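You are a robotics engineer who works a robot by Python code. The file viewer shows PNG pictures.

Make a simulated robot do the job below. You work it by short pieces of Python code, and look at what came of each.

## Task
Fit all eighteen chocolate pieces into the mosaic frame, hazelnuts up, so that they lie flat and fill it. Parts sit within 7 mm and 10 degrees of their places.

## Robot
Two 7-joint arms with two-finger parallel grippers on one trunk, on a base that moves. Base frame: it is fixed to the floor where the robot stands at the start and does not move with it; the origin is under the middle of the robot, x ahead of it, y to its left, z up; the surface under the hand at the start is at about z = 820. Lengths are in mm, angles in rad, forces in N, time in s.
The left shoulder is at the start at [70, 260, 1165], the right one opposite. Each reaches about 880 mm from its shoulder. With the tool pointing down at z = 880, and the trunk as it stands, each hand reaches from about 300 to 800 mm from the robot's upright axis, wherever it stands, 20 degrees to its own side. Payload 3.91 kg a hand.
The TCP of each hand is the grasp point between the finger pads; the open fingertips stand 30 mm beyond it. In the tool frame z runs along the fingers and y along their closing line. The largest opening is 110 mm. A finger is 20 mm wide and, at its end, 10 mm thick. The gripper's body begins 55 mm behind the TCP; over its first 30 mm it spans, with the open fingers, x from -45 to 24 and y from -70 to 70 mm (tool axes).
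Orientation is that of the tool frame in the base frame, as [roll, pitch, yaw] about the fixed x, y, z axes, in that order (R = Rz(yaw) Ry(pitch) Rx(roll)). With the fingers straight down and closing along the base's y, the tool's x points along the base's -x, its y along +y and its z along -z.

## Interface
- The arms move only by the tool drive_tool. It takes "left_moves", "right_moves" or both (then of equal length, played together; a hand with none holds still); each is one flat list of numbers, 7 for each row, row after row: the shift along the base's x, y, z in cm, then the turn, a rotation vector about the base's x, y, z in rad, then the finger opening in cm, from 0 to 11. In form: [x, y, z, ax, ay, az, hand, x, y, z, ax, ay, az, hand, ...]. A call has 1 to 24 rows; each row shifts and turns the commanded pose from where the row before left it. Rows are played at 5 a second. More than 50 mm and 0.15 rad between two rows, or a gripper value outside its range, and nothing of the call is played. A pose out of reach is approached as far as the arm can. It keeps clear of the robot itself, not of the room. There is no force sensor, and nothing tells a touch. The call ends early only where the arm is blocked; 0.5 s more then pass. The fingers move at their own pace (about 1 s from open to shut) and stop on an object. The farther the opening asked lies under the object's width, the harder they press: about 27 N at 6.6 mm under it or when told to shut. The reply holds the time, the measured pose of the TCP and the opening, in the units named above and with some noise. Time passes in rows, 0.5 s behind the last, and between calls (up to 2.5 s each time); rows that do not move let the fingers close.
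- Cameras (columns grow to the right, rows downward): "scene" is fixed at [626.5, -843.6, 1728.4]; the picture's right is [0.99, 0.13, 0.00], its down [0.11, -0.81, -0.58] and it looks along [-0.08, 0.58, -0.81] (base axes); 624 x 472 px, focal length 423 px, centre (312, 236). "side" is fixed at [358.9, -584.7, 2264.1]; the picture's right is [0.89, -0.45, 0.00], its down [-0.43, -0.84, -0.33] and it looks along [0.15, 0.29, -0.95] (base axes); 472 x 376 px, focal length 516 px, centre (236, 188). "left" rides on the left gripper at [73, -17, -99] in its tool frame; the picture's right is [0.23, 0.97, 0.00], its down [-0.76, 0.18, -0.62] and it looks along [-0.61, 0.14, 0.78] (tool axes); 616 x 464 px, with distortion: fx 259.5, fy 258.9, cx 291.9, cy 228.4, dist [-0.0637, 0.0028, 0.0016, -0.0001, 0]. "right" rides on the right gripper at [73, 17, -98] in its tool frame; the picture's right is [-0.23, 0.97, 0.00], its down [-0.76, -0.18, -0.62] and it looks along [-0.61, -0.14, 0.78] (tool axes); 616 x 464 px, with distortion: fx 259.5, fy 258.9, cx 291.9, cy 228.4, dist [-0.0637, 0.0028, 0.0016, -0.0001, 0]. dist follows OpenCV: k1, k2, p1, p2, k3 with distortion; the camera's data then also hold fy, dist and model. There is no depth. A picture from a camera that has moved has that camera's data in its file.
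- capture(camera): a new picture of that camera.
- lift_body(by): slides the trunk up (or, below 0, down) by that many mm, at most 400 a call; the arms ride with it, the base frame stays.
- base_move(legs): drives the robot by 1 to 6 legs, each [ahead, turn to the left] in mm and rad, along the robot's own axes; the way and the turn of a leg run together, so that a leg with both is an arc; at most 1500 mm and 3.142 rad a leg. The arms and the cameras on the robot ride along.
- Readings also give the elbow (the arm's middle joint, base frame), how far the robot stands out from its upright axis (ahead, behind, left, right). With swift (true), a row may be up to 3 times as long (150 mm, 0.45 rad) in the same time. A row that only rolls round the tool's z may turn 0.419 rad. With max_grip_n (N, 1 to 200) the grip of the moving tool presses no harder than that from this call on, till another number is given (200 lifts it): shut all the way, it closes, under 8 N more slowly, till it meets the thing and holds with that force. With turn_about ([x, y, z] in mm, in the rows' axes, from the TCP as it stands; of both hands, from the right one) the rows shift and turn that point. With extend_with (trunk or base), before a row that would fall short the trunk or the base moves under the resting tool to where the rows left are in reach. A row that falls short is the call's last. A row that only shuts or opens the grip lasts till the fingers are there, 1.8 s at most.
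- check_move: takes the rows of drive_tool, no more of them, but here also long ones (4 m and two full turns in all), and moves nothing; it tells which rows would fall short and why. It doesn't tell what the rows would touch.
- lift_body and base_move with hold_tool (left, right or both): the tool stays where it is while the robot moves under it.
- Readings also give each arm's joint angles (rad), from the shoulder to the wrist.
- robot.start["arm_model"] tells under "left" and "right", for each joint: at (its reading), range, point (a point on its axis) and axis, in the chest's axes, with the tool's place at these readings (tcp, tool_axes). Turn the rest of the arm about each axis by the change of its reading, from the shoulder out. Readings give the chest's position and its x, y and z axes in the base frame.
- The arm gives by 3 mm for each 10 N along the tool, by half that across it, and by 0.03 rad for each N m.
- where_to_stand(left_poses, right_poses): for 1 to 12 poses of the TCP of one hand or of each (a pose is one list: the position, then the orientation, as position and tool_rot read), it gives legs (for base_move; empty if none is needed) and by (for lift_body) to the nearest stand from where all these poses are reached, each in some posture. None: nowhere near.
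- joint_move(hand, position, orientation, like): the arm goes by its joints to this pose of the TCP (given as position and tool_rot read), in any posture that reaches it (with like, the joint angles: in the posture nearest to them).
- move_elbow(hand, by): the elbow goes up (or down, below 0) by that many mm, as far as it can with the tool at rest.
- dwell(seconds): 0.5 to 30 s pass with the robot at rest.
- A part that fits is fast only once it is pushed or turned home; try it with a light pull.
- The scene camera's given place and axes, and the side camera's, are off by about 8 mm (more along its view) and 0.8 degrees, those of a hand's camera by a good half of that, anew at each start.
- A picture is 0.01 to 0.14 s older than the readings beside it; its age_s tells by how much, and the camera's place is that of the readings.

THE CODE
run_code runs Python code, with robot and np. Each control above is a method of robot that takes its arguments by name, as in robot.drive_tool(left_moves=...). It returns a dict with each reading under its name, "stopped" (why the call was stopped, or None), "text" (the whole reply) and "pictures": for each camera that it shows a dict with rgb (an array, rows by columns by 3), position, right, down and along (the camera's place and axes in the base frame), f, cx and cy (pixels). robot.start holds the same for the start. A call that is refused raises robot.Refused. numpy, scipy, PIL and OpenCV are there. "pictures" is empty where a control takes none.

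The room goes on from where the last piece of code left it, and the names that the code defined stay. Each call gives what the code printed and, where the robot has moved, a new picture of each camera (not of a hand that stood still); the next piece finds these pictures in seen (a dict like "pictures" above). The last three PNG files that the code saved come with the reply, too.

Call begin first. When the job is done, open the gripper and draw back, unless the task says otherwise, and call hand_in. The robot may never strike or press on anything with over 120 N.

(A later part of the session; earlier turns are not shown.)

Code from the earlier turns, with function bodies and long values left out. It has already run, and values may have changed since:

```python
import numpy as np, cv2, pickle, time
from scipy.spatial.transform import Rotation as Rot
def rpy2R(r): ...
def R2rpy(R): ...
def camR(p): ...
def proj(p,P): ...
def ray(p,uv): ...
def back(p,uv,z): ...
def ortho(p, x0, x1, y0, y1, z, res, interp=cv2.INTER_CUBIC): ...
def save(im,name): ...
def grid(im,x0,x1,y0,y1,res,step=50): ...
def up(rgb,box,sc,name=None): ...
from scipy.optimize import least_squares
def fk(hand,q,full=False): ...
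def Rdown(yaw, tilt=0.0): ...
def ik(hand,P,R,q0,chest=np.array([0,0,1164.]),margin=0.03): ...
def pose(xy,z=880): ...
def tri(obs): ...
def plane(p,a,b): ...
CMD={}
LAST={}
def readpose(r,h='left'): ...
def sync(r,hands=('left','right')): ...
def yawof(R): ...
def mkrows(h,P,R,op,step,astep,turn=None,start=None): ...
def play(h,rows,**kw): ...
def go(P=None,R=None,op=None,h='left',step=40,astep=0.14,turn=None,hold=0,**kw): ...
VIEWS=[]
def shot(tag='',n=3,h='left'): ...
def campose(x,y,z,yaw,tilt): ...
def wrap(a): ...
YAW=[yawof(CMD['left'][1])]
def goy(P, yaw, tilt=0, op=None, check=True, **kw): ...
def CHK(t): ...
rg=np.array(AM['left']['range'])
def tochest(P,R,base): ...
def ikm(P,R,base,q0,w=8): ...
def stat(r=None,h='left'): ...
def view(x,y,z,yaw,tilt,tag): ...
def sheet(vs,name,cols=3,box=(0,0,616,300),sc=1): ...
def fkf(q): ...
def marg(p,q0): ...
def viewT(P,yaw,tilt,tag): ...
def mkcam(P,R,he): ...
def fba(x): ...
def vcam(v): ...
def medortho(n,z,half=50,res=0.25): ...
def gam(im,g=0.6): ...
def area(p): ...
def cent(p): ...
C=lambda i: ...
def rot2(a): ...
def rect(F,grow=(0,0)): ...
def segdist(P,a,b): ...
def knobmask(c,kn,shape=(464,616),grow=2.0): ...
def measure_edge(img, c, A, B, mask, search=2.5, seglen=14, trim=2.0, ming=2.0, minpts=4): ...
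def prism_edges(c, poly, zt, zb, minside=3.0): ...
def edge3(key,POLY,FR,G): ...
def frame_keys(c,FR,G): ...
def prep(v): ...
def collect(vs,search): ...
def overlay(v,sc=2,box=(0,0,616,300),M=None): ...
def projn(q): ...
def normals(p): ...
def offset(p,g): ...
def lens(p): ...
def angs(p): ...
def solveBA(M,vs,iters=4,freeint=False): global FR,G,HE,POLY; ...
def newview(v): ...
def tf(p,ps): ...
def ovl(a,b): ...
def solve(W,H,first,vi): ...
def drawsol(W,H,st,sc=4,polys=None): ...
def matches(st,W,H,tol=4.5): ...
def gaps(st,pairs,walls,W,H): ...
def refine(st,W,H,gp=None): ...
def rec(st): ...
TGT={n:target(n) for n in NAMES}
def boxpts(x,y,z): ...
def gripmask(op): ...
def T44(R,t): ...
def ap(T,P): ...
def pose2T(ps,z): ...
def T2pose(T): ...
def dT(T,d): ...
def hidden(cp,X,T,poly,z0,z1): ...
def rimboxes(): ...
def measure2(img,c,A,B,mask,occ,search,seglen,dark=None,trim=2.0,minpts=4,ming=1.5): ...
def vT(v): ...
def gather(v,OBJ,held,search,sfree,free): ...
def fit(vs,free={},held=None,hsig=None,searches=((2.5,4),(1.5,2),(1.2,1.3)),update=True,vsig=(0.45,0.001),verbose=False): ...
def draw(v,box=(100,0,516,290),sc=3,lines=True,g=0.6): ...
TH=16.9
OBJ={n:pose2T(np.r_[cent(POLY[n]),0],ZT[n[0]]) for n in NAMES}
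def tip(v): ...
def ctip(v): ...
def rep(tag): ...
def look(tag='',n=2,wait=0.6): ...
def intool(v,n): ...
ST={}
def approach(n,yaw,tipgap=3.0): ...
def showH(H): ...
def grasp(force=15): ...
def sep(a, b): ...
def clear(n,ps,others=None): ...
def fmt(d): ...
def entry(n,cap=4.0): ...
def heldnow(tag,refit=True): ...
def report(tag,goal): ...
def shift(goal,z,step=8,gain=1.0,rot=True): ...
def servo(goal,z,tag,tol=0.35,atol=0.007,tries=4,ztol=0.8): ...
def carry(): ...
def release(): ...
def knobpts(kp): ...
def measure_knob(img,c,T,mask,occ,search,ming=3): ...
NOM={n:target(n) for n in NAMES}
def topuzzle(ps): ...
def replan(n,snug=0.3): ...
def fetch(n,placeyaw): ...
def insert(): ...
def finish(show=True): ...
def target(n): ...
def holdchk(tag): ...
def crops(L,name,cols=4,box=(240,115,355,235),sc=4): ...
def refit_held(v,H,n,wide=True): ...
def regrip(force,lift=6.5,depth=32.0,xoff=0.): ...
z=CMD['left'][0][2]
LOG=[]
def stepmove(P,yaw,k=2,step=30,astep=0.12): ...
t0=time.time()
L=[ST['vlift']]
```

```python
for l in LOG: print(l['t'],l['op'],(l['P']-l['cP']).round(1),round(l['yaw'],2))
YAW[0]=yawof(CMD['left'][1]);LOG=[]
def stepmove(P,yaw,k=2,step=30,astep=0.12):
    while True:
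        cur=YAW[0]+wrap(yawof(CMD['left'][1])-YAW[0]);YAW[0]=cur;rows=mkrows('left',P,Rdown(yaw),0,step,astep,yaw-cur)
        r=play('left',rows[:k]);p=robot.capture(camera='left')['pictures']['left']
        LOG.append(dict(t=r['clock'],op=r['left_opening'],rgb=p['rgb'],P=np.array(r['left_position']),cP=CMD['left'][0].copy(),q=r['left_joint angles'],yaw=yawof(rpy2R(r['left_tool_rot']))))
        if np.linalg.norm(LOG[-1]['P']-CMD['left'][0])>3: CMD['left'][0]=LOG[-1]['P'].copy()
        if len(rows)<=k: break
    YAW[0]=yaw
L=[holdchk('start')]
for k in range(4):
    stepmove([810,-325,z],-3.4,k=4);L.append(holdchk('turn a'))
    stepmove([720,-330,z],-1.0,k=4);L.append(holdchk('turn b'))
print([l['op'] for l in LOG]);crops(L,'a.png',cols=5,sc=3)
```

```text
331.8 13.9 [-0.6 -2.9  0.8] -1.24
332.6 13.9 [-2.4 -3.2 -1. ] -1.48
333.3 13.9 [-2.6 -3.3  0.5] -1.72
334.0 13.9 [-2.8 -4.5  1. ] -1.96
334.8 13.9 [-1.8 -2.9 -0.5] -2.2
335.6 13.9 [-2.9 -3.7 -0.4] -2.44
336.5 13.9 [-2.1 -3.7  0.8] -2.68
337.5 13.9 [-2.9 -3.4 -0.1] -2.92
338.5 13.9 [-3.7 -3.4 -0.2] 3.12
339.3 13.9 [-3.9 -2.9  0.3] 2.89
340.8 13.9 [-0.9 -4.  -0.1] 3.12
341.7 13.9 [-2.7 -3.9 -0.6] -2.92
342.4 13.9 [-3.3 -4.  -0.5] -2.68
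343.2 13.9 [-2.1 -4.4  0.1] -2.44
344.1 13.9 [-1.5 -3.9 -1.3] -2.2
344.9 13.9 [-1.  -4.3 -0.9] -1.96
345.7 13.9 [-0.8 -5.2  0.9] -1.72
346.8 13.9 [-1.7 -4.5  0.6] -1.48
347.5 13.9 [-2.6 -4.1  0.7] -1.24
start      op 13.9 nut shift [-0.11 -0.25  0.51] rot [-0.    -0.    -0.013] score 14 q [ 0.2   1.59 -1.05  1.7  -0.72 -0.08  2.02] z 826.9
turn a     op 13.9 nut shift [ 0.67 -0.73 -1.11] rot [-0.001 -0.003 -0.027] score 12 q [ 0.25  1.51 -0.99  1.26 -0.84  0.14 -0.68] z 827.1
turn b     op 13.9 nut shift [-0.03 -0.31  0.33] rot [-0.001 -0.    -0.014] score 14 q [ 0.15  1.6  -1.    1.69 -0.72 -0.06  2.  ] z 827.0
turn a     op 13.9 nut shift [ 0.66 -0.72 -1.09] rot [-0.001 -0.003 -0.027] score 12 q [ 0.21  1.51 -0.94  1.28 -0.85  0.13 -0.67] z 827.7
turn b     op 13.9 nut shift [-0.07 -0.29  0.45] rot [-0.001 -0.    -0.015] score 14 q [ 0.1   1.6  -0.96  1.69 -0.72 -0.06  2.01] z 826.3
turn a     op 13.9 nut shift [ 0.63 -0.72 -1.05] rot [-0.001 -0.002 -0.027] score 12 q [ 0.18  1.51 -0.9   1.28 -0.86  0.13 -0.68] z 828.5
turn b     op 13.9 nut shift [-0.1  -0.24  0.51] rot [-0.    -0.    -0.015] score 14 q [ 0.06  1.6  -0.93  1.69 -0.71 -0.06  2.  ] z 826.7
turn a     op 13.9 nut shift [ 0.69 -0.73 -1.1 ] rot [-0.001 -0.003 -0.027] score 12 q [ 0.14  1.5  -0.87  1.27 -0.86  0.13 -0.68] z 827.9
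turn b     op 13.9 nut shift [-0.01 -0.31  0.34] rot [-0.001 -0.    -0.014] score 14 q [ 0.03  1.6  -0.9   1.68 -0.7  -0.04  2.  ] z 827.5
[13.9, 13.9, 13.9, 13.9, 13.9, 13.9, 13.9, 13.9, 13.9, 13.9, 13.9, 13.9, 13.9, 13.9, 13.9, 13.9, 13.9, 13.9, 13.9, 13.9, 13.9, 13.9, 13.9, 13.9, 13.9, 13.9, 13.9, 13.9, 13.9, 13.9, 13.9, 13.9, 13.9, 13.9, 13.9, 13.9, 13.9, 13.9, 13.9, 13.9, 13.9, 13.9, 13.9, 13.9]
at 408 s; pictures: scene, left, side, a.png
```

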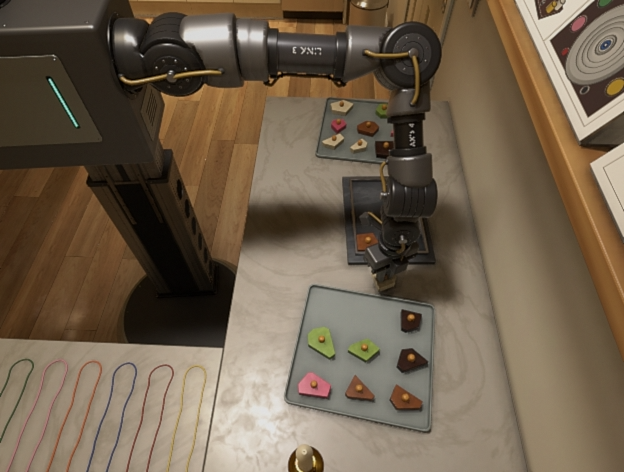

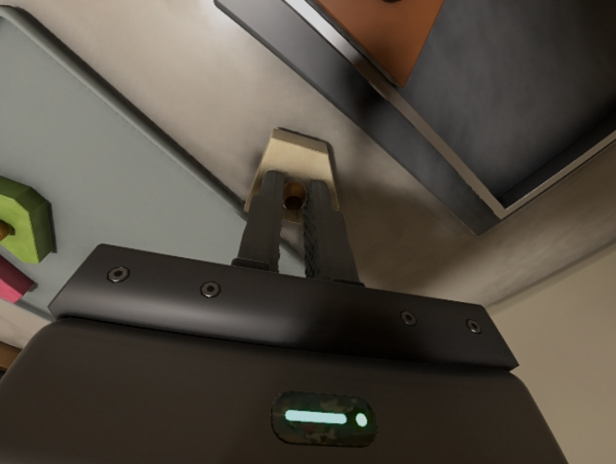

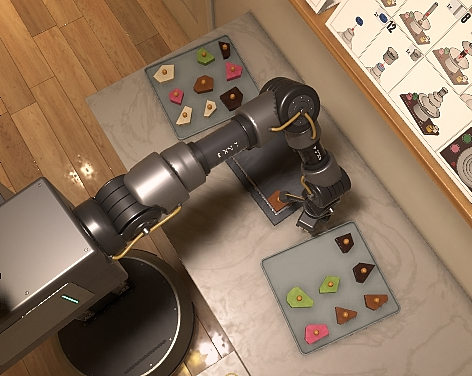

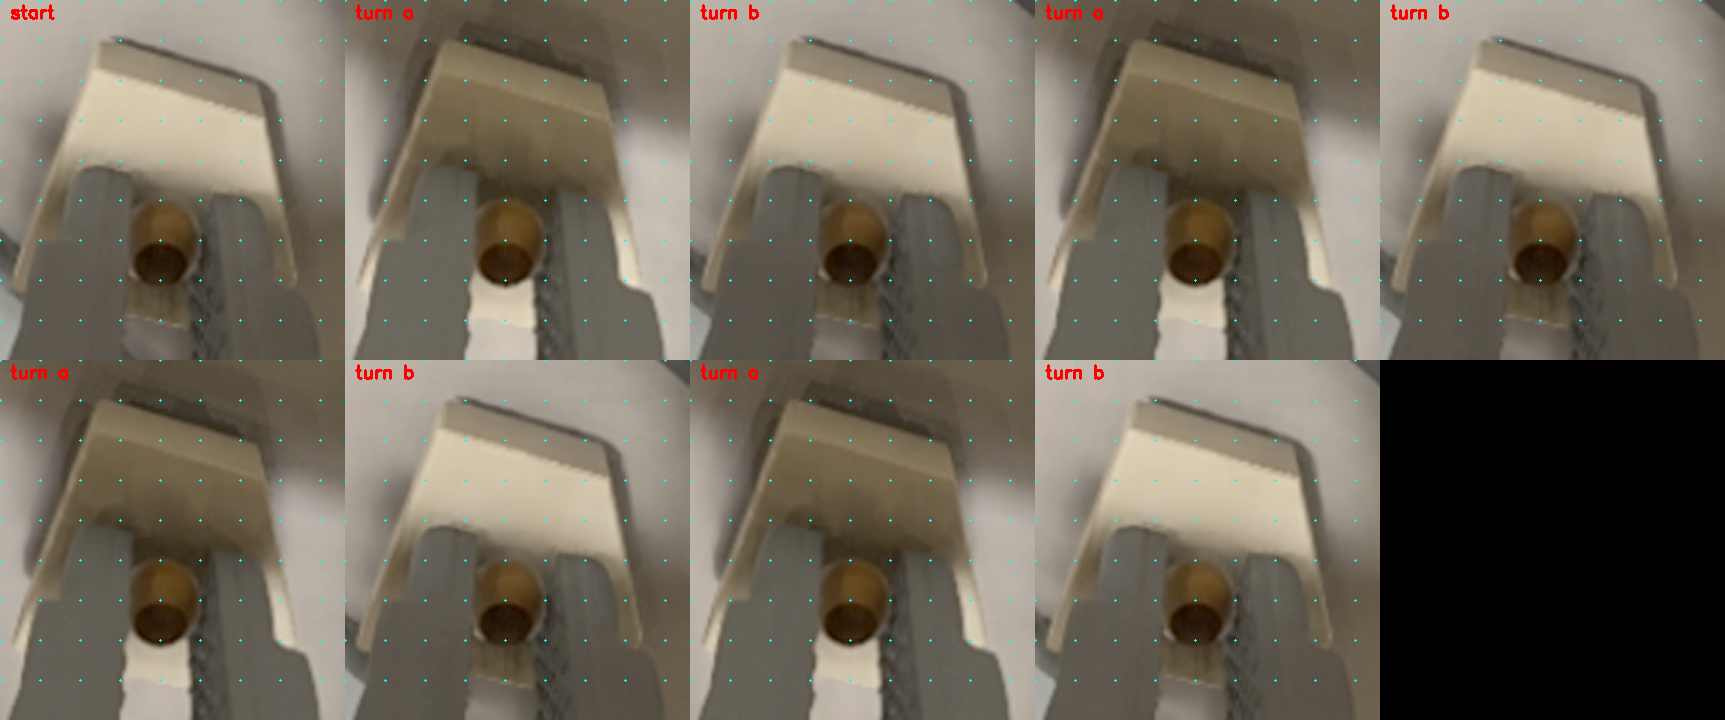

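```python
def slipped():
    k=np.array([0,0,TH+7]);return (ap(ST['Hn'],k)-ap(ST['H'],k))[2]>2.2
L=[]
for k in range(10):
    t0=LAST['r']['clock']
    if k%2==0: goy([810,-325,z],-3.4,0,step=30,astep=0.12,check=False)
    else: goy([720,-330,z],-1.0,0,step=30,astep=0.12,check=False)
    print(round(LAST['r']['clock']-t0,1),end=' ');L.append(holdchk('long %d'%k))
    if slipped(): break
crops(L,'a.png',cols=5,sc=3)
```

```text
4.7 long 0     op 13.9 nut shift [ 0.67 -0.73 -1.04] rot [-0.001 -0.003 -0.027] score 12 q [ 0.12  1.51 -0.84  1.27 -0.86  0.13 -0.68] z 828.2
4.6 long 1     op 13.9 nut shift [-0.06 -0.29  0.48] rot [-0.001 -0.    -0.015] score 14 q [ 0.01  1.6  -0.88  1.69 -0.71 -0.05  2.01] z 826.6
4.6 long 2     op 13.9 nut shift [ 0.69 -0.73 -1.03] rot [-0.001 -0.003 -0.027] score 12 q [ 0.1   1.5  -0.82  1.27 -0.86  0.13 -0.68] z 828.3
4.3 long 3     op 13.9 nut shift [ 0.   -0.32  0.34] rot [-0.001  0.    -0.015] score 15 q [-0.01  1.6  -0.85  1.68 -0.72 -0.05  2.  ] z 827.4
4.4 long 4     op 13.9 nut shift [ 0.44 -0.6  -0.58] rot [-0.001 -0.003 -0.016] score 10 q [ 0.09  1.5  -0.8   1.27 -0.87  0.12 -0.68] z 827.6
4.3 long 5     op 13.9 nut shift [-0.05 -0.29  0.52] rot [-0.001 -0.    -0.015] score 14 q [-0.03  1.6  -0.83  1.68 -0.72 -0.05  2.  ] z 826.0
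4.8 long 6     op 13.9 nut shift [ 0.54 -0.6  -0.78] rot [-0.001 -0.002 -0.026] score 11 q [ 0.09  1.5  -0.78  1.26 -0.89  0.12 -0.7 ] z 828.7
4.6 long 7     op 13.9 nut shift [ 0.61 -0.63  1.02] rot [-0.001 -0.002 -0.015] score 15 q [-0.04  1.6  -0.8   1.68 -0.73 -0.05  2.  ] z 826.3
4.7 long 8     op 13.9 nut shift [ 0.99 -1.05  0.93] rot [-0.001 -0.003 -0.017] score 13 q [ 0.08  1.49 -0.77  1.26 -0.89  0.12 -0.7 ] z 825.8
4.6 long 9     op 13.9 nut shift [ 0.6  -0.63  1.03] rot [-0.001 -0.002 -0.015] score 14 q [-0.06  1.6  -0.8   1.68 -0.72 -0.06  2.01] z 826.3
at 460 s; pictures: scene, left, side, a.png
```

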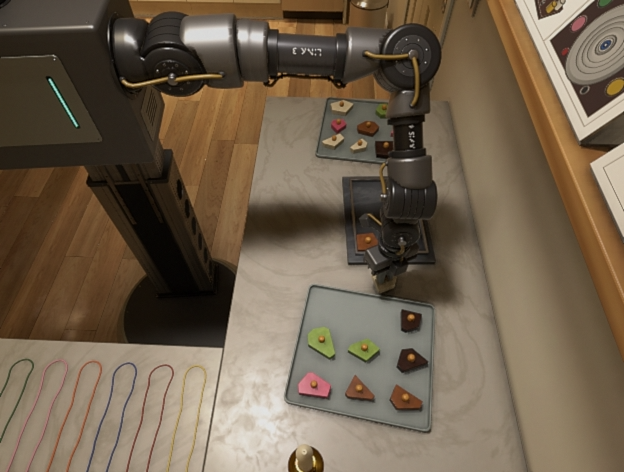

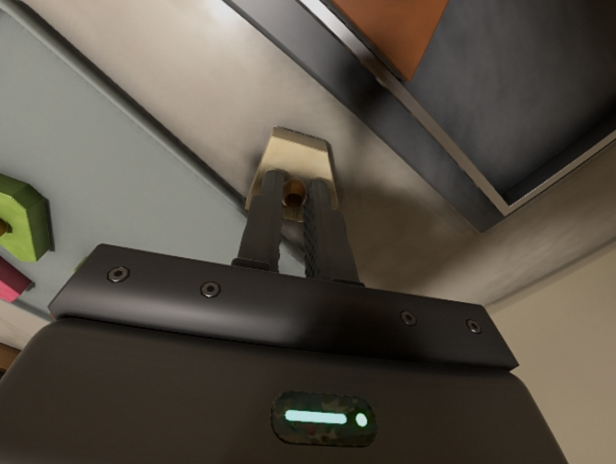

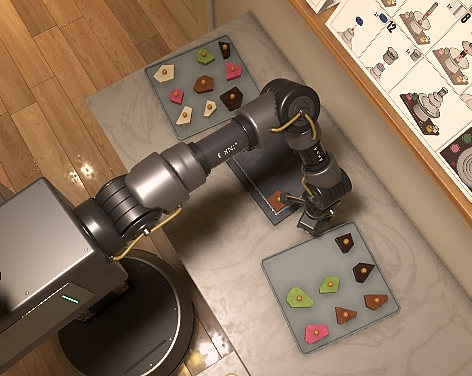

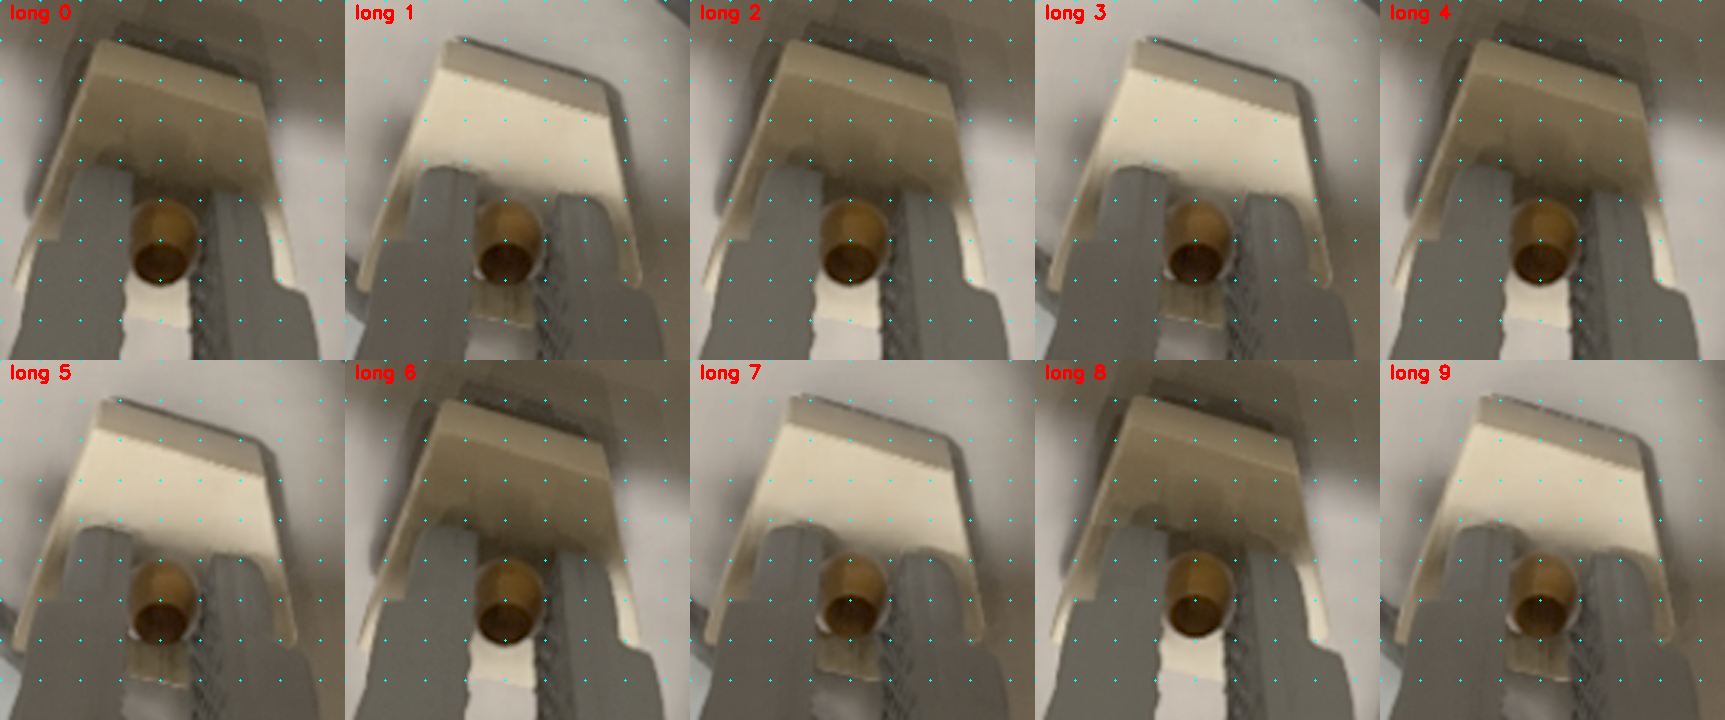

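```python
def roi(v):
    a=v['f32'][182:213,283:303].astype(np.float32);a=a[...,0]-0.5*a[...,2];return (a-a.mean())/a.std()
def rdiff(a,b): return float(np.sqrt(np.mean((roi(a)-roi(b))**2)))
print([round(rdiff(L[i],L[i+2]),2) for i in range(8)])
def trial(move,nrep,force,**kw):
    regrip(force,**kw);ref=ST['vlift'];P0=CMD['left'][0].copy();ev=[];tt=0;ds=[]
    for k in range(nrep):
        t0=LAST['r']['clock'];move();tt+=LAST['r']['clock']-t0
        v=look('trial',n=1);d=rdiff(v,ref);ds.append(round(d,2))
        CMD['left'][0]=CMD['left'][0]+np.clip((v['mP']-CMD['left'][0]),-3,3)*0.3;go(P0) if np.linalg.norm(P0-CMD['left'][0])>1.5 else None
        if d>0.35:
            ev+=[ref,v];go(CMD['left'][0]+[0,0,-4]);regrip(force,**kw);ref=ST['vlift']
        else: ref=v;VIEWS.pop()
    print('moving time',round(tt),'events',len(ev)//2,ds);return ev
def straight():
    play('left',[np.r_[2.2*s_,0.1*s_,0,0,0,0,0] for s_ in ([1]*4+[-1]*4)*3])
go(CMD['left'][0]+[0,0,-4.5])
t0=time.time();ev=trial(straight,30,15);print(time.time()-t0);stat()
if ev: crops(ev[:10],'a.png',cols=4,sc=3)
```

```text
[0.03, 0.06, 0.04, 0.08, 0.04, 0.6, 0.67, 0.06]
regripped foot [ 0.12 -0.18 32.04] tilt [ 0.003 -0.001] 13.8
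regripped foot [ 0.66  0.06 32.06] tilt [ 0.002 -0.002] 14.2
regripped foot [-0.15  0.7  31.74] tilt [ 0.002 -0.001] 14.1
regripped foot [-0.04  0.17 31.84] tilt [ 0.003 -0.001] 14.1
moving time 162 events 3 [0.06, 0.08, 0.08, 0.1, 0.13, 0.06, 0.06, 0.06, 0.1, 0.15, 0.17, 0.1, 0.08, 0.11, 0.13, 0.15, 0.12, 0.12, 0.13, 0.14, 0.13, 0.09, 0.15, 0.15, 0.07, 0.68, 0.08, 0.11, 0.72, 1.25]
376.74762201309204
P [ 719.2 -327.9  875.3] err [ 0.9  0.7 -1.2] aerr [0.0022 0.0021 0.0004] op 14.1 q [-0.83  1.36  0.3   1.66 -1.04 -0.18  1.86] elb [666.3, -134.9, 1261.7] cz 1331.8
at 676 s; pictures: scene, left, side, a.png
```

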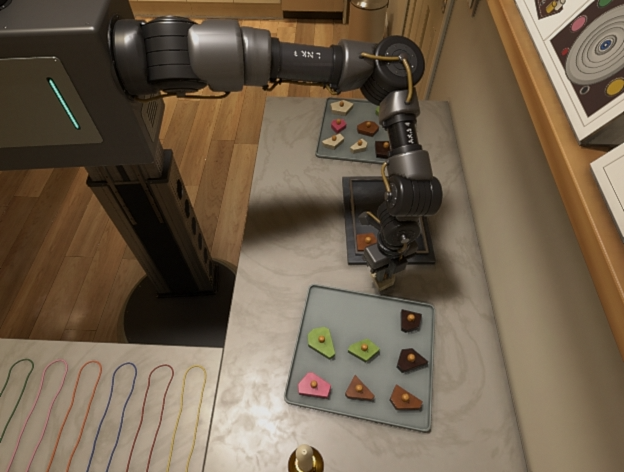

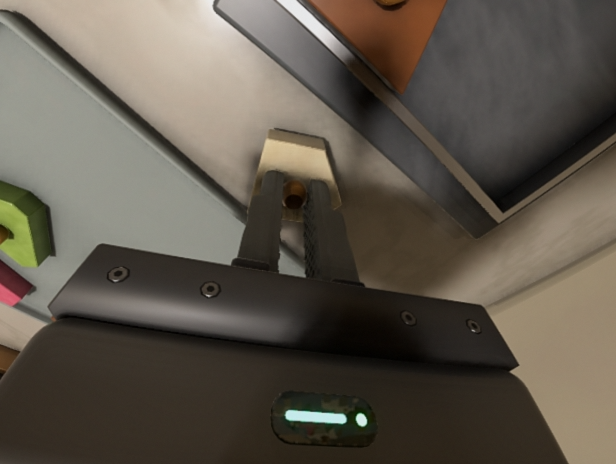

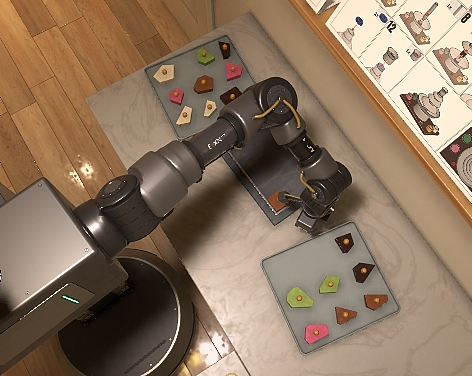

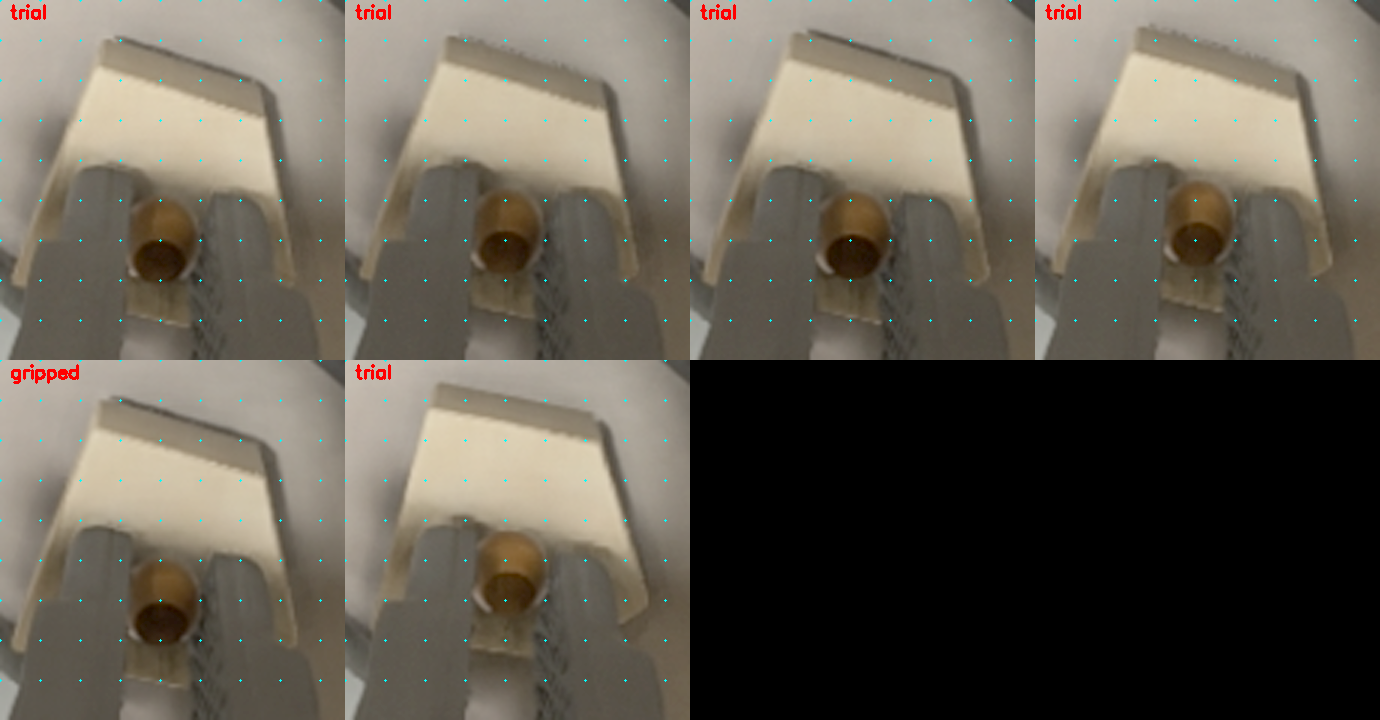

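```python
def setdown():
    n=ST['n'];v=look('before');sc,Hn=refit_held(v,ST['H'],n);T=vT(v)@Hn
    go(CMD['left'][0]+[0,0,820.5-T[2,3]],step=3);go(op=26,hold=4);OBJ[n]=pose2T(T2pose(T),820.3)
    v=look('down '+n);o=fit([v],{n:[2,2,.01,1e-4,1e-4,.03]},searches=((2.5,5),(1.5,3),(1.2,1.3)));print(T2pose(OBJ[n]),o['q'])
    go(CMD['left'][0]+[0,0,30],step=8)
setdown()
goy([700,-330,990],-1.0,check=False,op=32);stat()
def base():
    r=LAST['r'];ax=np.array(r['chest axes']).T;return np.array(r['chest position']),ax
def iknear(P,R,q0,w=np.ones(7)):
    c,ax=base();p=ax.T@(np.array(P)-c);r=ax.T@R
    def f(q):
        a,b=fkf(q);return np.r_[a-p,200*Rot.from_matrix(b@r.T).as_rotvec(),0.5*w*(q-q0)]
    o=least_squares(f,np.clip(q0,rg[:,0]+.02,rg[:,1]-.02),bounds=(rg[:,0]+.01,rg[:,1]-.01));return o.x,np.linalg.norm(o.fun[:6])
q0=np.array(LAST['r']['left_joint angles']);q1,e=iknear(CMD['left'][0],CMD['left'][1],np.array([1.3,1.7,-1.8,1.8,-1.0,0,2.0]));print(q1.round(2),e)
c,ax=base()
for t in np.linspace(0,1,7):
    p,R,pts=fk('left',q0+t*(q1-q0),True);print((c+ax@p).round(0),(ax@R)[:,2].round(2),'elbow',(c+ax@pts[3]).round(0))
```

```text
[ 719.02278476 -327.02948005    1.93541161] {'F': (45, 0.41), 'R0': (26, 0.57), 'R1': (11, 0.62), 'R3': (25, 0.57)}
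P [ 701.2 -328.5  986.9] err [ 1.2  1.5 -3.1] aerr [0.0022 0.0021 0.0004] op 32.2 q [-1.11  1.29  0.98  1.91 -1.48 -0.17  2.02] elb [656.2, -97.7, 1282.3] cz 1334.3
[ 1.31  1.79 -1.69  1.94 -1.2  -0.08  2.07] 0.0005844533465715409
[ 700. -330.  989.] [-0.  0. -1.] elbow [ 659. -103. 1282.]
[ 668. -383.  972.] [-0.05 -0.02 -1.  ] elbow [ 671. -147. 1271.]
[ 658. -415.  976.] [-0.04 -0.02 -1.  ] elbow [ 681. -182. 1285.]
[ 669. -422.  991.] [ 0. -0. -1.] elbow [ 685. -195. 1314.]
[ 690. -405. 1005.] [ 0.05  0.01 -1.  ] elbow [ 684. -184. 1342.]
[ 706. -369. 1009.] [ 0.06  0.02 -1.  ] elbow [ 678. -154. 1355.]
[ 700. -330.  990.] [-0.  0. -1.] elbow [ 667. -115. 1344.]
at 682 s; pictures: scene, left, side
```

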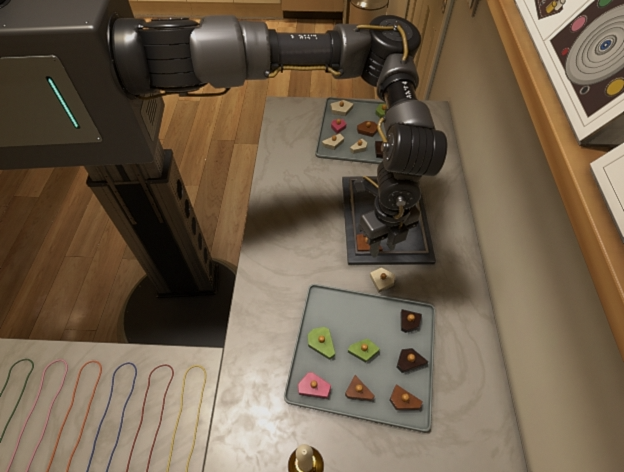

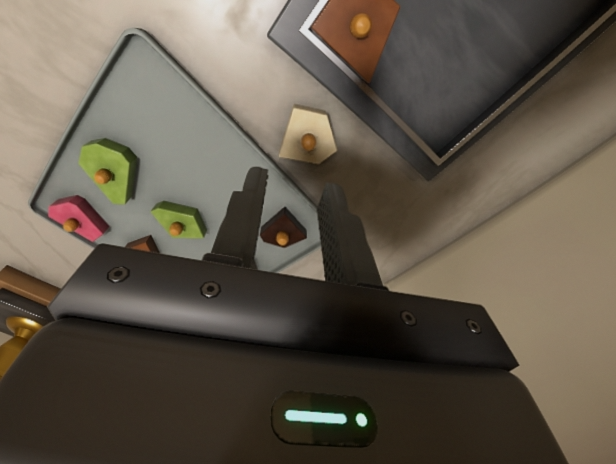

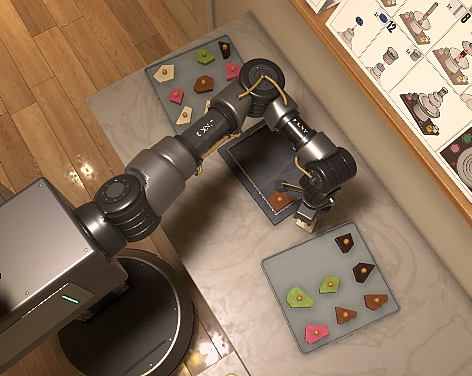

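```python
def restore(qref):
    P,R=CMD['left'][0],CMD['left'][1];assert P[2]>975
    q0=np.array(LAST['r']['left_joint angles']);qr=np.array(qref,float);qr[6]=q0[6];q1,e=iknear(P,R,qr);c,ax=base()
    for t in np.linspace(0,1,9):
        p,R_,pts=fk('left',q0+t*(q1-q0),True);p=c+ax@p;el=c+ax@pts[3]
        assert e<1 and p[2]>940 and p[0]<790 and p[1]>-560 and el[0]<705 and el[2]>1180,(p,el,q1)
    r=robot.joint_move(hand='left',position=[float(x) for x in P],orientation=[float(x) for x in R2rpy(R)],like=[float(x) for x in q1])
    LAST['r']=r;print(r['stopped']);r=robot.dwell(seconds=0.6);sync(r,('left',));go(P,R);stat()
restore([1.3,1.7,-1.8,1.8,-1.0,0,2.0])
def regrip(force,lift=6.5,depth=32.0,xoff=0.,tilt=0.):
    n=ST['n']
    if CMD['left'][2]==0:
        v=look('before');sc,Hn=refit_held(v,ST['H'],n);T=vT(v)@Hn
        go(CMD['left'][0]+[0,0,min(0,821-T[2,3])],step=3)
        go(op=26,hold=4);OBJ[n]=pose2T(T2pose(T),820.3)
    for k in range(4):
        v=look('at '+n);o=fit([v],{n:[2,2,.01,1e-4,1e-4,.03]},searches=((2.5,6),(1.5,3),(1.2,1.3)));e=ap(intool(v,n),np.array([0,0,TH]))-[xoff,0.4,depth]
        if abs(e[0])<1 and abs(e[1])<.6 and abs(e[2])<.6: break
        assert np.abs(e).max()<9
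        if k<3: go(CMD['left'][0]+v['eR']@e)
    ST['H']=intool(v,n);ST['H0']=ST['H'].copy()
    play('left',[np.r_[0,0,0,0,0,0,0.]],max_grip_n=force);LAST['r']=robot.dwell(seconds=1.5)
    go(CMD['left'][0]+[0,0,lift],step=4);v=look('gripped');ST['vlift']=v;print('regripped',showH(ST['H']),v['op'],v['q'].round(2))
def straight():
    play('left',[np.r_[1.5*s_,0.05*s_,0,0,0,0,0] for s_ in ([1]*3+[-1]*3)*4])
def trial(move,nrep,force,**kw):
    regrip(force,**kw);ref=ST['vlift'];P0=CMD['left'][0].copy();ev=[];tt=0;ds=[]
    for k in range(nrep):
        t0=LAST['r']['clock'];move();tt+=LAST['r']['clock']-t0
        v=look('trial',n=1,wait=0.5);d=rdiff(v,ref);ds.append(round(d,2))
        CMD['left'][0]=CMD['left'][0]+np.clip((v['mP']-CMD['left'][0]),-3,3)*0.3;go(P0) if np.linalg.norm(P0-CMD['left'][0])>1.5 else None
        if d>0.35:
            ev+=[ref,v];regrip(force,**kw);ref=ST['vlift']
        else: ref=v;VIEWS.pop()
        if v['q'][0]<-0.5 or len(ev)>=6: break
    print('moving time',round(tt),'events',len(ev)//2,ds);return ev
T=OBJ['R0'];goy([T[0,3],T[1,3],895],-1.0,check=False,step=20);goy([T[0,3],T[1,3],872],-1.0,check=False,step=6)
t0=time.time();ev=trial(straight,36,5);print(time.time()-t0);stat()
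if ev: crops(ev[:10],'a.png',cols=4,sc=3)
```

```text
None
P [ 699.4 -328.5  990.1] err [-0.6  1.5  0.1] aerr [-0.0056 -0.0005  0.0054] op 32.2 q [ 1.17  1.8  -1.57  1.96 -1.17 -0.06  2.09] elb [666.7, -113.4, 1349.5] cz 1328.4
regripped foot [ 0.68  0.66 31.81] tilt [-0.005  0.001] 14.5 [ 0.98  1.6  -1.81  1.7  -0.73 -0.08  2.  ]
regripped foot [ 0.36 -0.06 31.62] tilt [-0.004  0.   ] 14.5 [-0.03  1.61 -0.85  1.7  -0.69 -0.06  2.02]
moving time 188 events 1 [0.11, 0.1, 0.08, 0.06, 0.1, 0.1, 0.08, 0.08, 0.07, 0.09, 0.08, 0.07, 0.08, 0.09, 0.07, 0.08, 0.08, 0.07, 0.07, 0.07, 0.06, 0.07, 0.07, 0.1, 0.07, 0.07, 0.08, 0.09, 0.07, 0.06, 0.06, 0.72, 0.08, 0.1, 0.07, 0.08]
371.8699586391449
P [ 719.2 -329.6  875.3] err [0.1 0.3 0.5] aerr [-0.0017 -0.003   0.0034] op 14.5 q [-0.04  1.6  -0.83  1.69 -0.7  -0.06  2.02] elb [683.9, -184.0, 1323.2] cz 1332.3
at 915 s; pictures: scene, left, side, a.png
```

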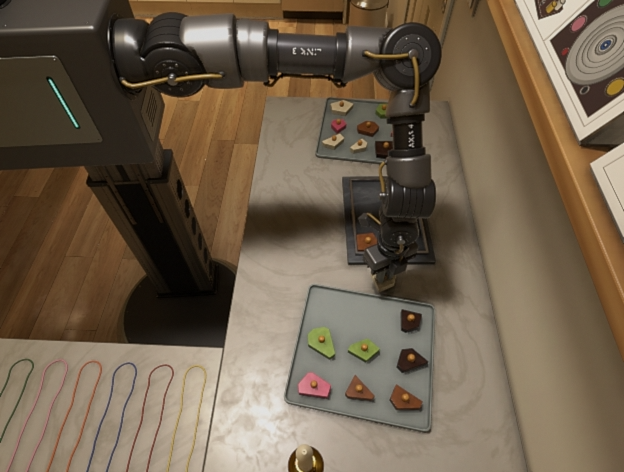

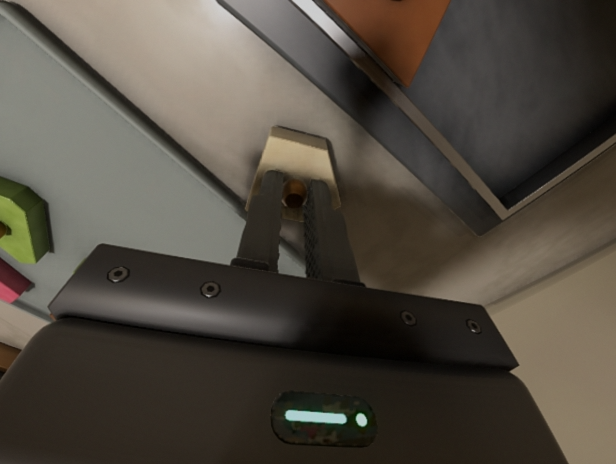

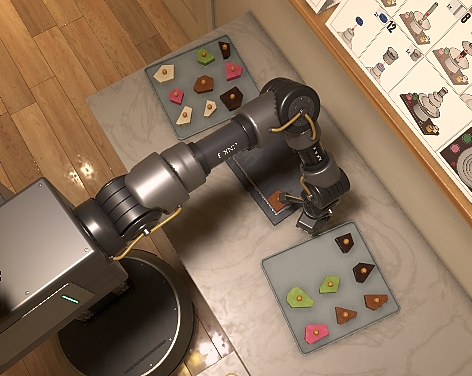

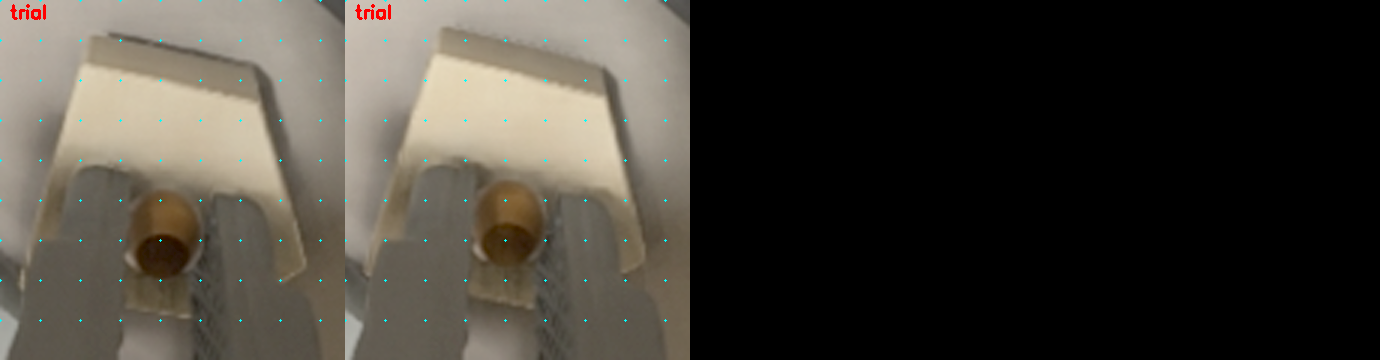

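```python
setdown();goy([700,-330,990],-1.0,check=False,op=32);restore([1.5,1.7,-2.0,1.8,-1.2,0,2.0])
lib10=r'''
def approach(n,yaw,tipgap=1.8):
    ST.clear();ST['n']=n;T=OBJ[n];top=T[2,3]+TH
    if CMD['left'][0][2]<925: go(np.r_[CMD['left'][0][:2],935],step=25)
    goy([T[0,3],T[1,3],935],yaw,op=30)
    goy([T[0,3],T[1,3],top+56],yaw,step=20,check=False)
    v=look('pre '+n);o=fit([v],{n:[.3,.3,.01,1e-4,1e-4,.006]})
    e=OBJ[n][:3,3]+[0,0,TH+56]-v['eP'];print('pre err',e.round(2),'piece moved',(OBJ[n][:2,3]-T[:2,3]).round(2),o['q'].get(n))
    assert np.abs(e).max()<6 and o['q'][n][0]>8
    Rc=Rdown(yaw)@v['eR'].T@CMD['left'][1] if Rot.from_matrix(Rdown(yaw)@v['eR'].T).magnitude()>0.005 else CMD['left'][1]
    go(CMD['left'][0]+e+[0,0,tipgap+0.7+30-56]-v['eR']@[0,.5,0],Rc,step=8)
    for k in range(4):
        v=look('at '+n);o=fit([v],{n:[.15,.15,.01,1e-4,1e-4,.004]})
        p=(intool(v,n)@[0,0,TH,1])[:3];print('nut foot in tool',p.round(2),o['q'].get(n))
        e=p-[0,0.5,30+tipgap]
        if abs(e[0])<1.2 and abs(e[1])<0.6 and -0.7<e[2]<0.8: break
        if k<3: go(CMD['left'][0]+v['eR']@e*0.85)
    ST['vat']=v;ST['H0']=intool(v,n);ST['H']=intool(v,n);return v
def grasp(force=5):
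    n=ST['n']
    play('left',[np.r_[0,0,0,0,0,0,0.]],max_grip_n=force)
    v=look('shut '+n,wait=1.2);ST['vshut']=v
    H=ST['H0'].copy();o=fit([v],held=(n,H),hsig=[.5,.5,.4,.003,.003,.02])
    H=intool(v,n);H[:3,3]=(H[:3,3]+ST['H0'][:3,3])/2;H[1,3]+=0.5-ap(H,np.array([0,0,TH+7]))[1]
    go(CMD['left'][0]+[0,0,6],step=4)
    v=look('lift '+n);ST['vlift']=v;assert 12<v['op']<17,v['op']
    o=fit([ST['vshut'],v],held=(n,H),hsig=[.3,.15,.2,.003,.003,.015]);ST['H']=o['held'][1]
    print('in hand: op',v['op'],showH(ST['H']),'change',o['x'][-1].round(3),'sd',o['sd'][-1].round(3),o['q'].get(n),'bottom z',(vT(v)@ST['H'])[2,3].round(1))
    return v
def heldnow(tag):
    n=ST['n'];v=look(tag+' '+n,wait=0.5);ST['v']=v
    if not 12<v['op']<17: raise RuntimeError('opening %.1f: the piece is gone'%v['op'])
    o=fit([v],held=(n,ST['H']),hsig=[.6,.4,.6,.005,.005,.015],searches=((2.5,2.5),(1.5,1.5),(1.2,1.3)))
    ST['dH']=o['x'][-1];ST['Hnow']=o['held'][1];ST['o']=o
    T=vT(v)@ST['H'];ST['T']=T;return v,T
def gripcheck():
    n=ST['n'];v=ST['v'];sc,Hn=refit_held(v,ST['H'],n);k=np.array([0,0,TH+7]);d=ap(Hn,k)-ap(ST['H'],k)
    fit([v],held=(n,ST['H']),hsig=[.6,.4,.6,.005,.005,.015])
    print('grip check: nut shift',d.round(2),'score %.0f'%sc);return d
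def carry():
    n=ST['n'];goal=entry(n);ST['goal']=goal;print('entry offset',(goal-TGT[n]).round(3),fmt(clear(n,goal)))
    v=ST['vlift'];off=CMD['left'][0]-v['eP'];Roff=CMD['left'][1]@v['eR'].T
    cur=T2pose(vT(v)@ST['H']);turn=ST['turn'];turn=turn+wrap(goal[2]-cur[2]-turn)
    yaw0=YAW[0]+wrap(yawof(CMD['left'][1])-YAW[0]);Rz=Rot.from_euler('z',turn).as_matrix();R=Rz@CMD['left'][1]
    zt=878+ST['H'][2,3];P=np.r_[goal[:2],0]-Rz@v['eR']@ST['H'][:3,3];P[2]=zt;P=P+off
    P1=np.r_[CMD['left'][0][:2],P[2]]
    r1=mkrows('left',P1,CMD['left'][1],0,14,0.1);r2=mkrows('left',P,R,0,28,0.125,turn,start=(P1,CMD['left'][1],0))
    rc=mkrows('left',P1,CMD['left'][1],0,100,0.3)+mkrows('left',P,R,0,60,0.25,turn,start=(P1,CMD['left'][1],0))+[np.r_[0,0,-4.5,0,0,0,0]]
    t=robot.check_move(left_moves=[float(x) for row in rc for x in row])['text']
    if CHK(t): raise RuntimeError(t)
    YAW[0]=yaw0+turn;play('left',r1+[np.zeros(7)]+r2)
    v,T=heldnow('high');e=report('high',goal);d=gripcheck()
    crops([ST['vlift'],v],'b.png',cols=2,box=(215,95,385,255),sc=3)
    if np.abs(ST['dH'][:3]).max()>1.0 or np.linalg.norm(d)>2.2: raise RuntimeError('the piece may have slipped')
    assert np.abs(e[:2]).max()<6
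    o=fit([ST['vlift'],v],held=(n,ST['H']),hsig=[.25,.15,.2,.003,.003,.008]);ST['H']=o['held'][1];ST['T']=vT(v)@ST['H']
    if np.abs(e[:2]).max()>1.5:
        shift(goal,None);ST['T']=dT(ST['T'],np.r_[goal[:2]-ST['T'][:2,3],0,0,0,wrap(goal[2]-T2pose(ST['T'])[2])])
    shift(goal,856.5,step=6)
    m=min(list(clear(n,goal).values())+[5])
    return servo(goal,856.5,'hover',tol=max(0.35,(m-1.2)*0.4),atol=0.007 if m<2.5 else 0.015,ztol=1.2)
def fetch(n,placeyaw):
    replan(n);turn=wrap(NOM[n][2]-T2pose(OBJ[n])[2])
    approach(n,placeyaw-turn);grasp(5);ST['turn']=turn
    return carry()
'''
open('lib10.py','w').write(lib10); exec(lib10)
print(T2pose(OBJ['R0']))
print(fetch('R0',-1.3))
save(draw(ST['v'],(100,0,500,290),3),'a.png')
```

```text
[ 718.82008085 -329.94958498    1.88565199] {'F': (41, 0.33), 'R0': (27, 0.52), 'R1': (12, 0.53), 'R3': (24, 0.35)}
None
P [ 700.2 -330.6  991.2] err [ 0.2 -0.6  1.2] aerr [ 0.0025 -0.0003 -0.0036] op 32.5 q [ 1.4   1.79 -1.75  1.94 -1.24 -0.09  2.06] elb [666.3, -114.1, 1334.2] cz 1333.5
[ 718.82008085 -329.94958498    1.88565199]
target-nominal [-0.311  0.066  0.003] x-:0.9 R3:1.2
pre err [ 0.13  0.71 -0.62] piece moved [-0.13 -0.02] (28, 0.49)
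nut foot in tool [ 0.26 -1.02 32.26] (27, 0.73)
nut foot in tool [-0.66  0.92 32.23] (27, 0.58)
in hand: op 14.0 foot [-0.21  0.51 32.27] tilt [-0.002 -0.006] change [ 0.297 -0.013 -0.034 -0.001 -0.002 -0.008] sd [0.095 0.084 0.18  0.003 0.003 0.004] (38, 0.37) bottom z 826.3
entry offset [ 2.952  4.363 -0.004] x-:4.5 R3:4.5
high   err  1.25 -0.18  0.20deg z 877.6 tilt [0.001 0.002] | dH [ 0.2   0.28 -0.33] [ 0.    -0.004  0.009] | sd [0.1  0.23] q (17, 0.15)| x-:5.7 R3:4.0
grip check: nut shift [ 0.66 -0.01 -1.23] score 14
hover  err  0.20 -1.00 -0.26deg z 856.4 tilt [-0.008  0.003] | dH [ 0.11  0.29 -0.32] [ 0.001 -0.003  0.009] | sd [0.08 0.24] q (17, 0.13)| x-:4.5 R3:3.5
True
at 941 s; pictures: scene, left, side, b.png, a.png
```

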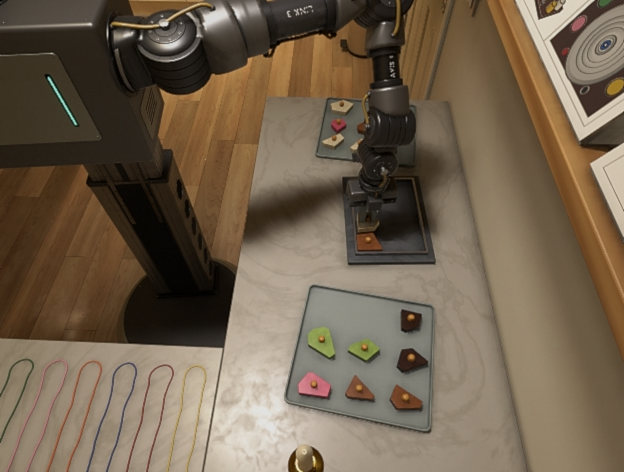

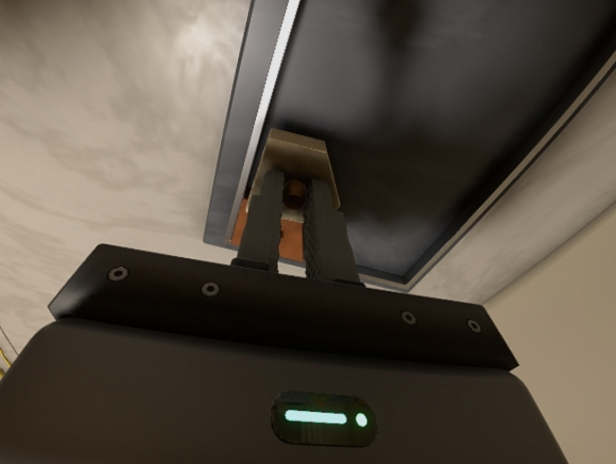

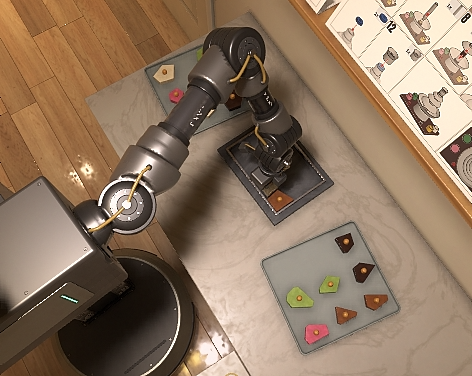

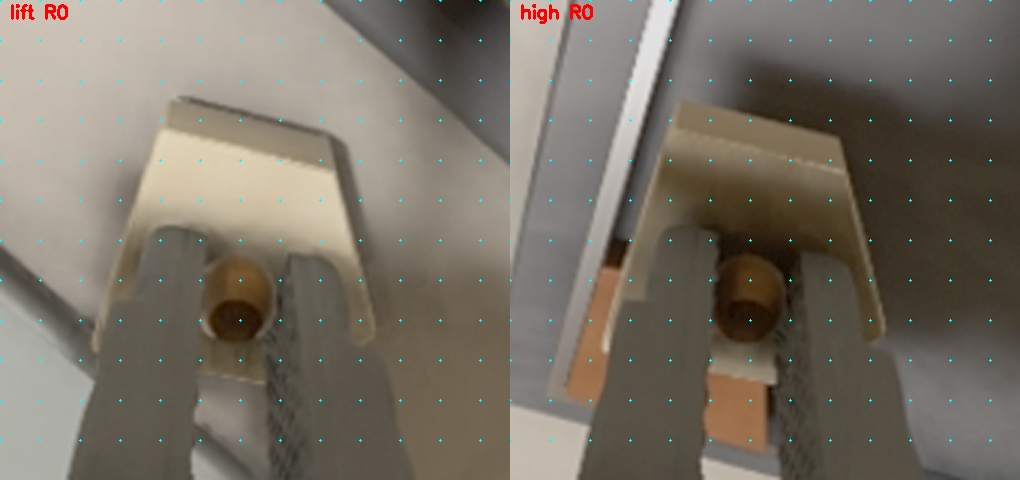

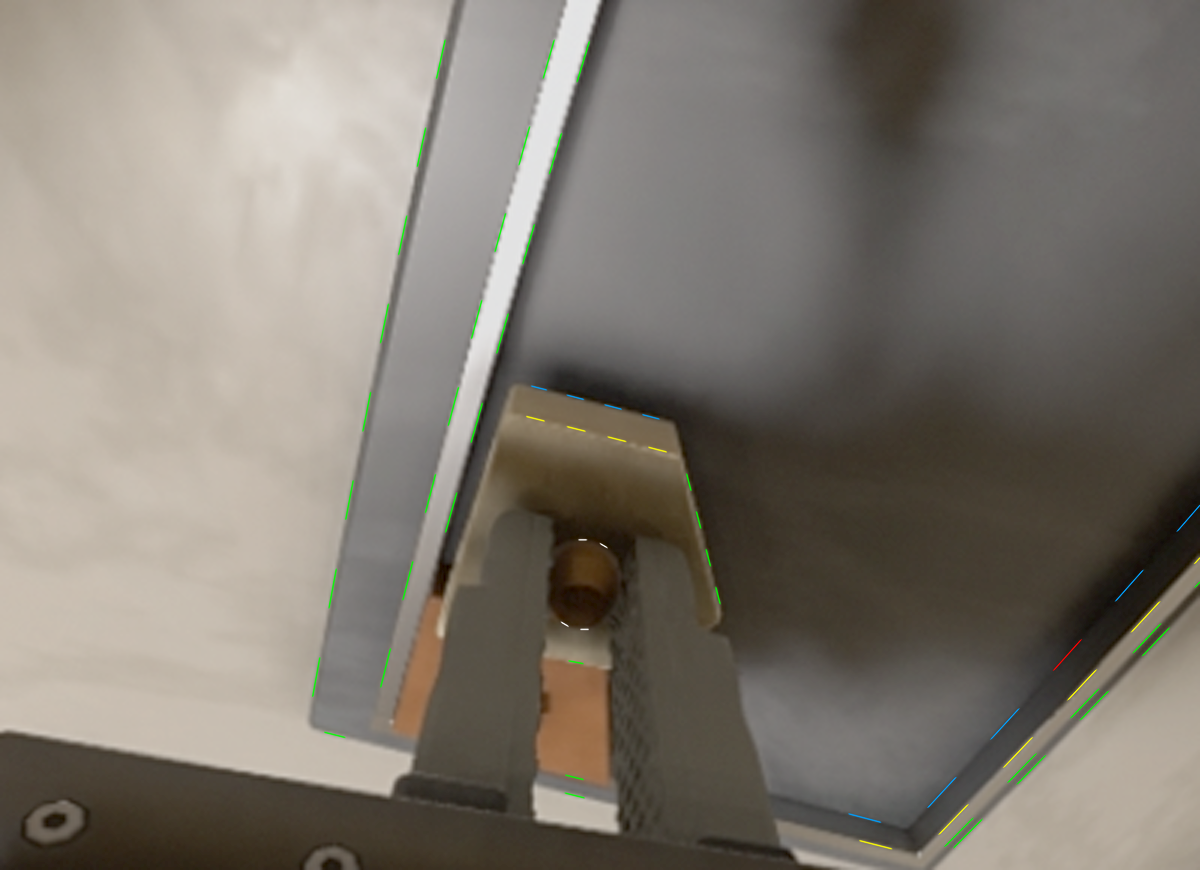

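```python
ok=insert();print(ok)
save(draw(ST['v'],(100,0,500,290),3),'a.png')
if ok: finish()
```

```text
in     err -0.85  0.48  0.22deg z 850.3 tilt [-0.008  0.001] | dH [ 0.1   0.29 -0.3 ] [ 0.001 -0.003  0.009] | sd [0.08 0.28] q (17, 0.13)| x-:3.7 R3:5.3
in     err -0.65 -0.01 -0.23deg z 845.3 tilt [-0.007  0.002] | dH [ 0.08  0.3  -0.3 ] [ 0.001 -0.003  0.01 ] | sd [0.08 0.32] q (17, 0.13)| x-:3.8 R3:4.6
in     err  0.11 -0.21  0.27deg z 839.2 tilt [-0.008  0.002] | dH [-0.03  0.35 -0.2 ] [ 0.001 -0.004  0.01 ] | sd [0.09 0.35] q (17, 0.2)| x-:4.5 R3:4.3
set    err -0.04  0.30  0.02deg z 837.4 tilt [-0.007  0.002] | dH [ 0.22  0.1  -0.45] [ 0.    -0.001  0.002] | sd [0.1  0.43] q (21, 0.33)| x-:0.9 R3:1.5
set    err  0.23 -0.23  0.03deg z 836.3 tilt [-0.006  0.002] | dH [-0.04  0.34 -0.1 ] [ 0.001 -0.003  0.008] | sd [0.1  0.43] q (17, 0.2)| x-:1.1 R3:0.9
True
lying: dz 0.56 tilt [-0.01  -0.009]
R0 moved [ 0.097 -0.207 -0.006] off nominal [ 0.02  -0.367 -0.002] (80, 0.44)
R3 moved [ 0.103 -0.112 -0.002] off nominal [-0.854  0.089  0.007] (22, 0.39)
gaps x-:1.2 R3:0.8
at 954 s; pictures: scene, left, side, a.png, c.png
```

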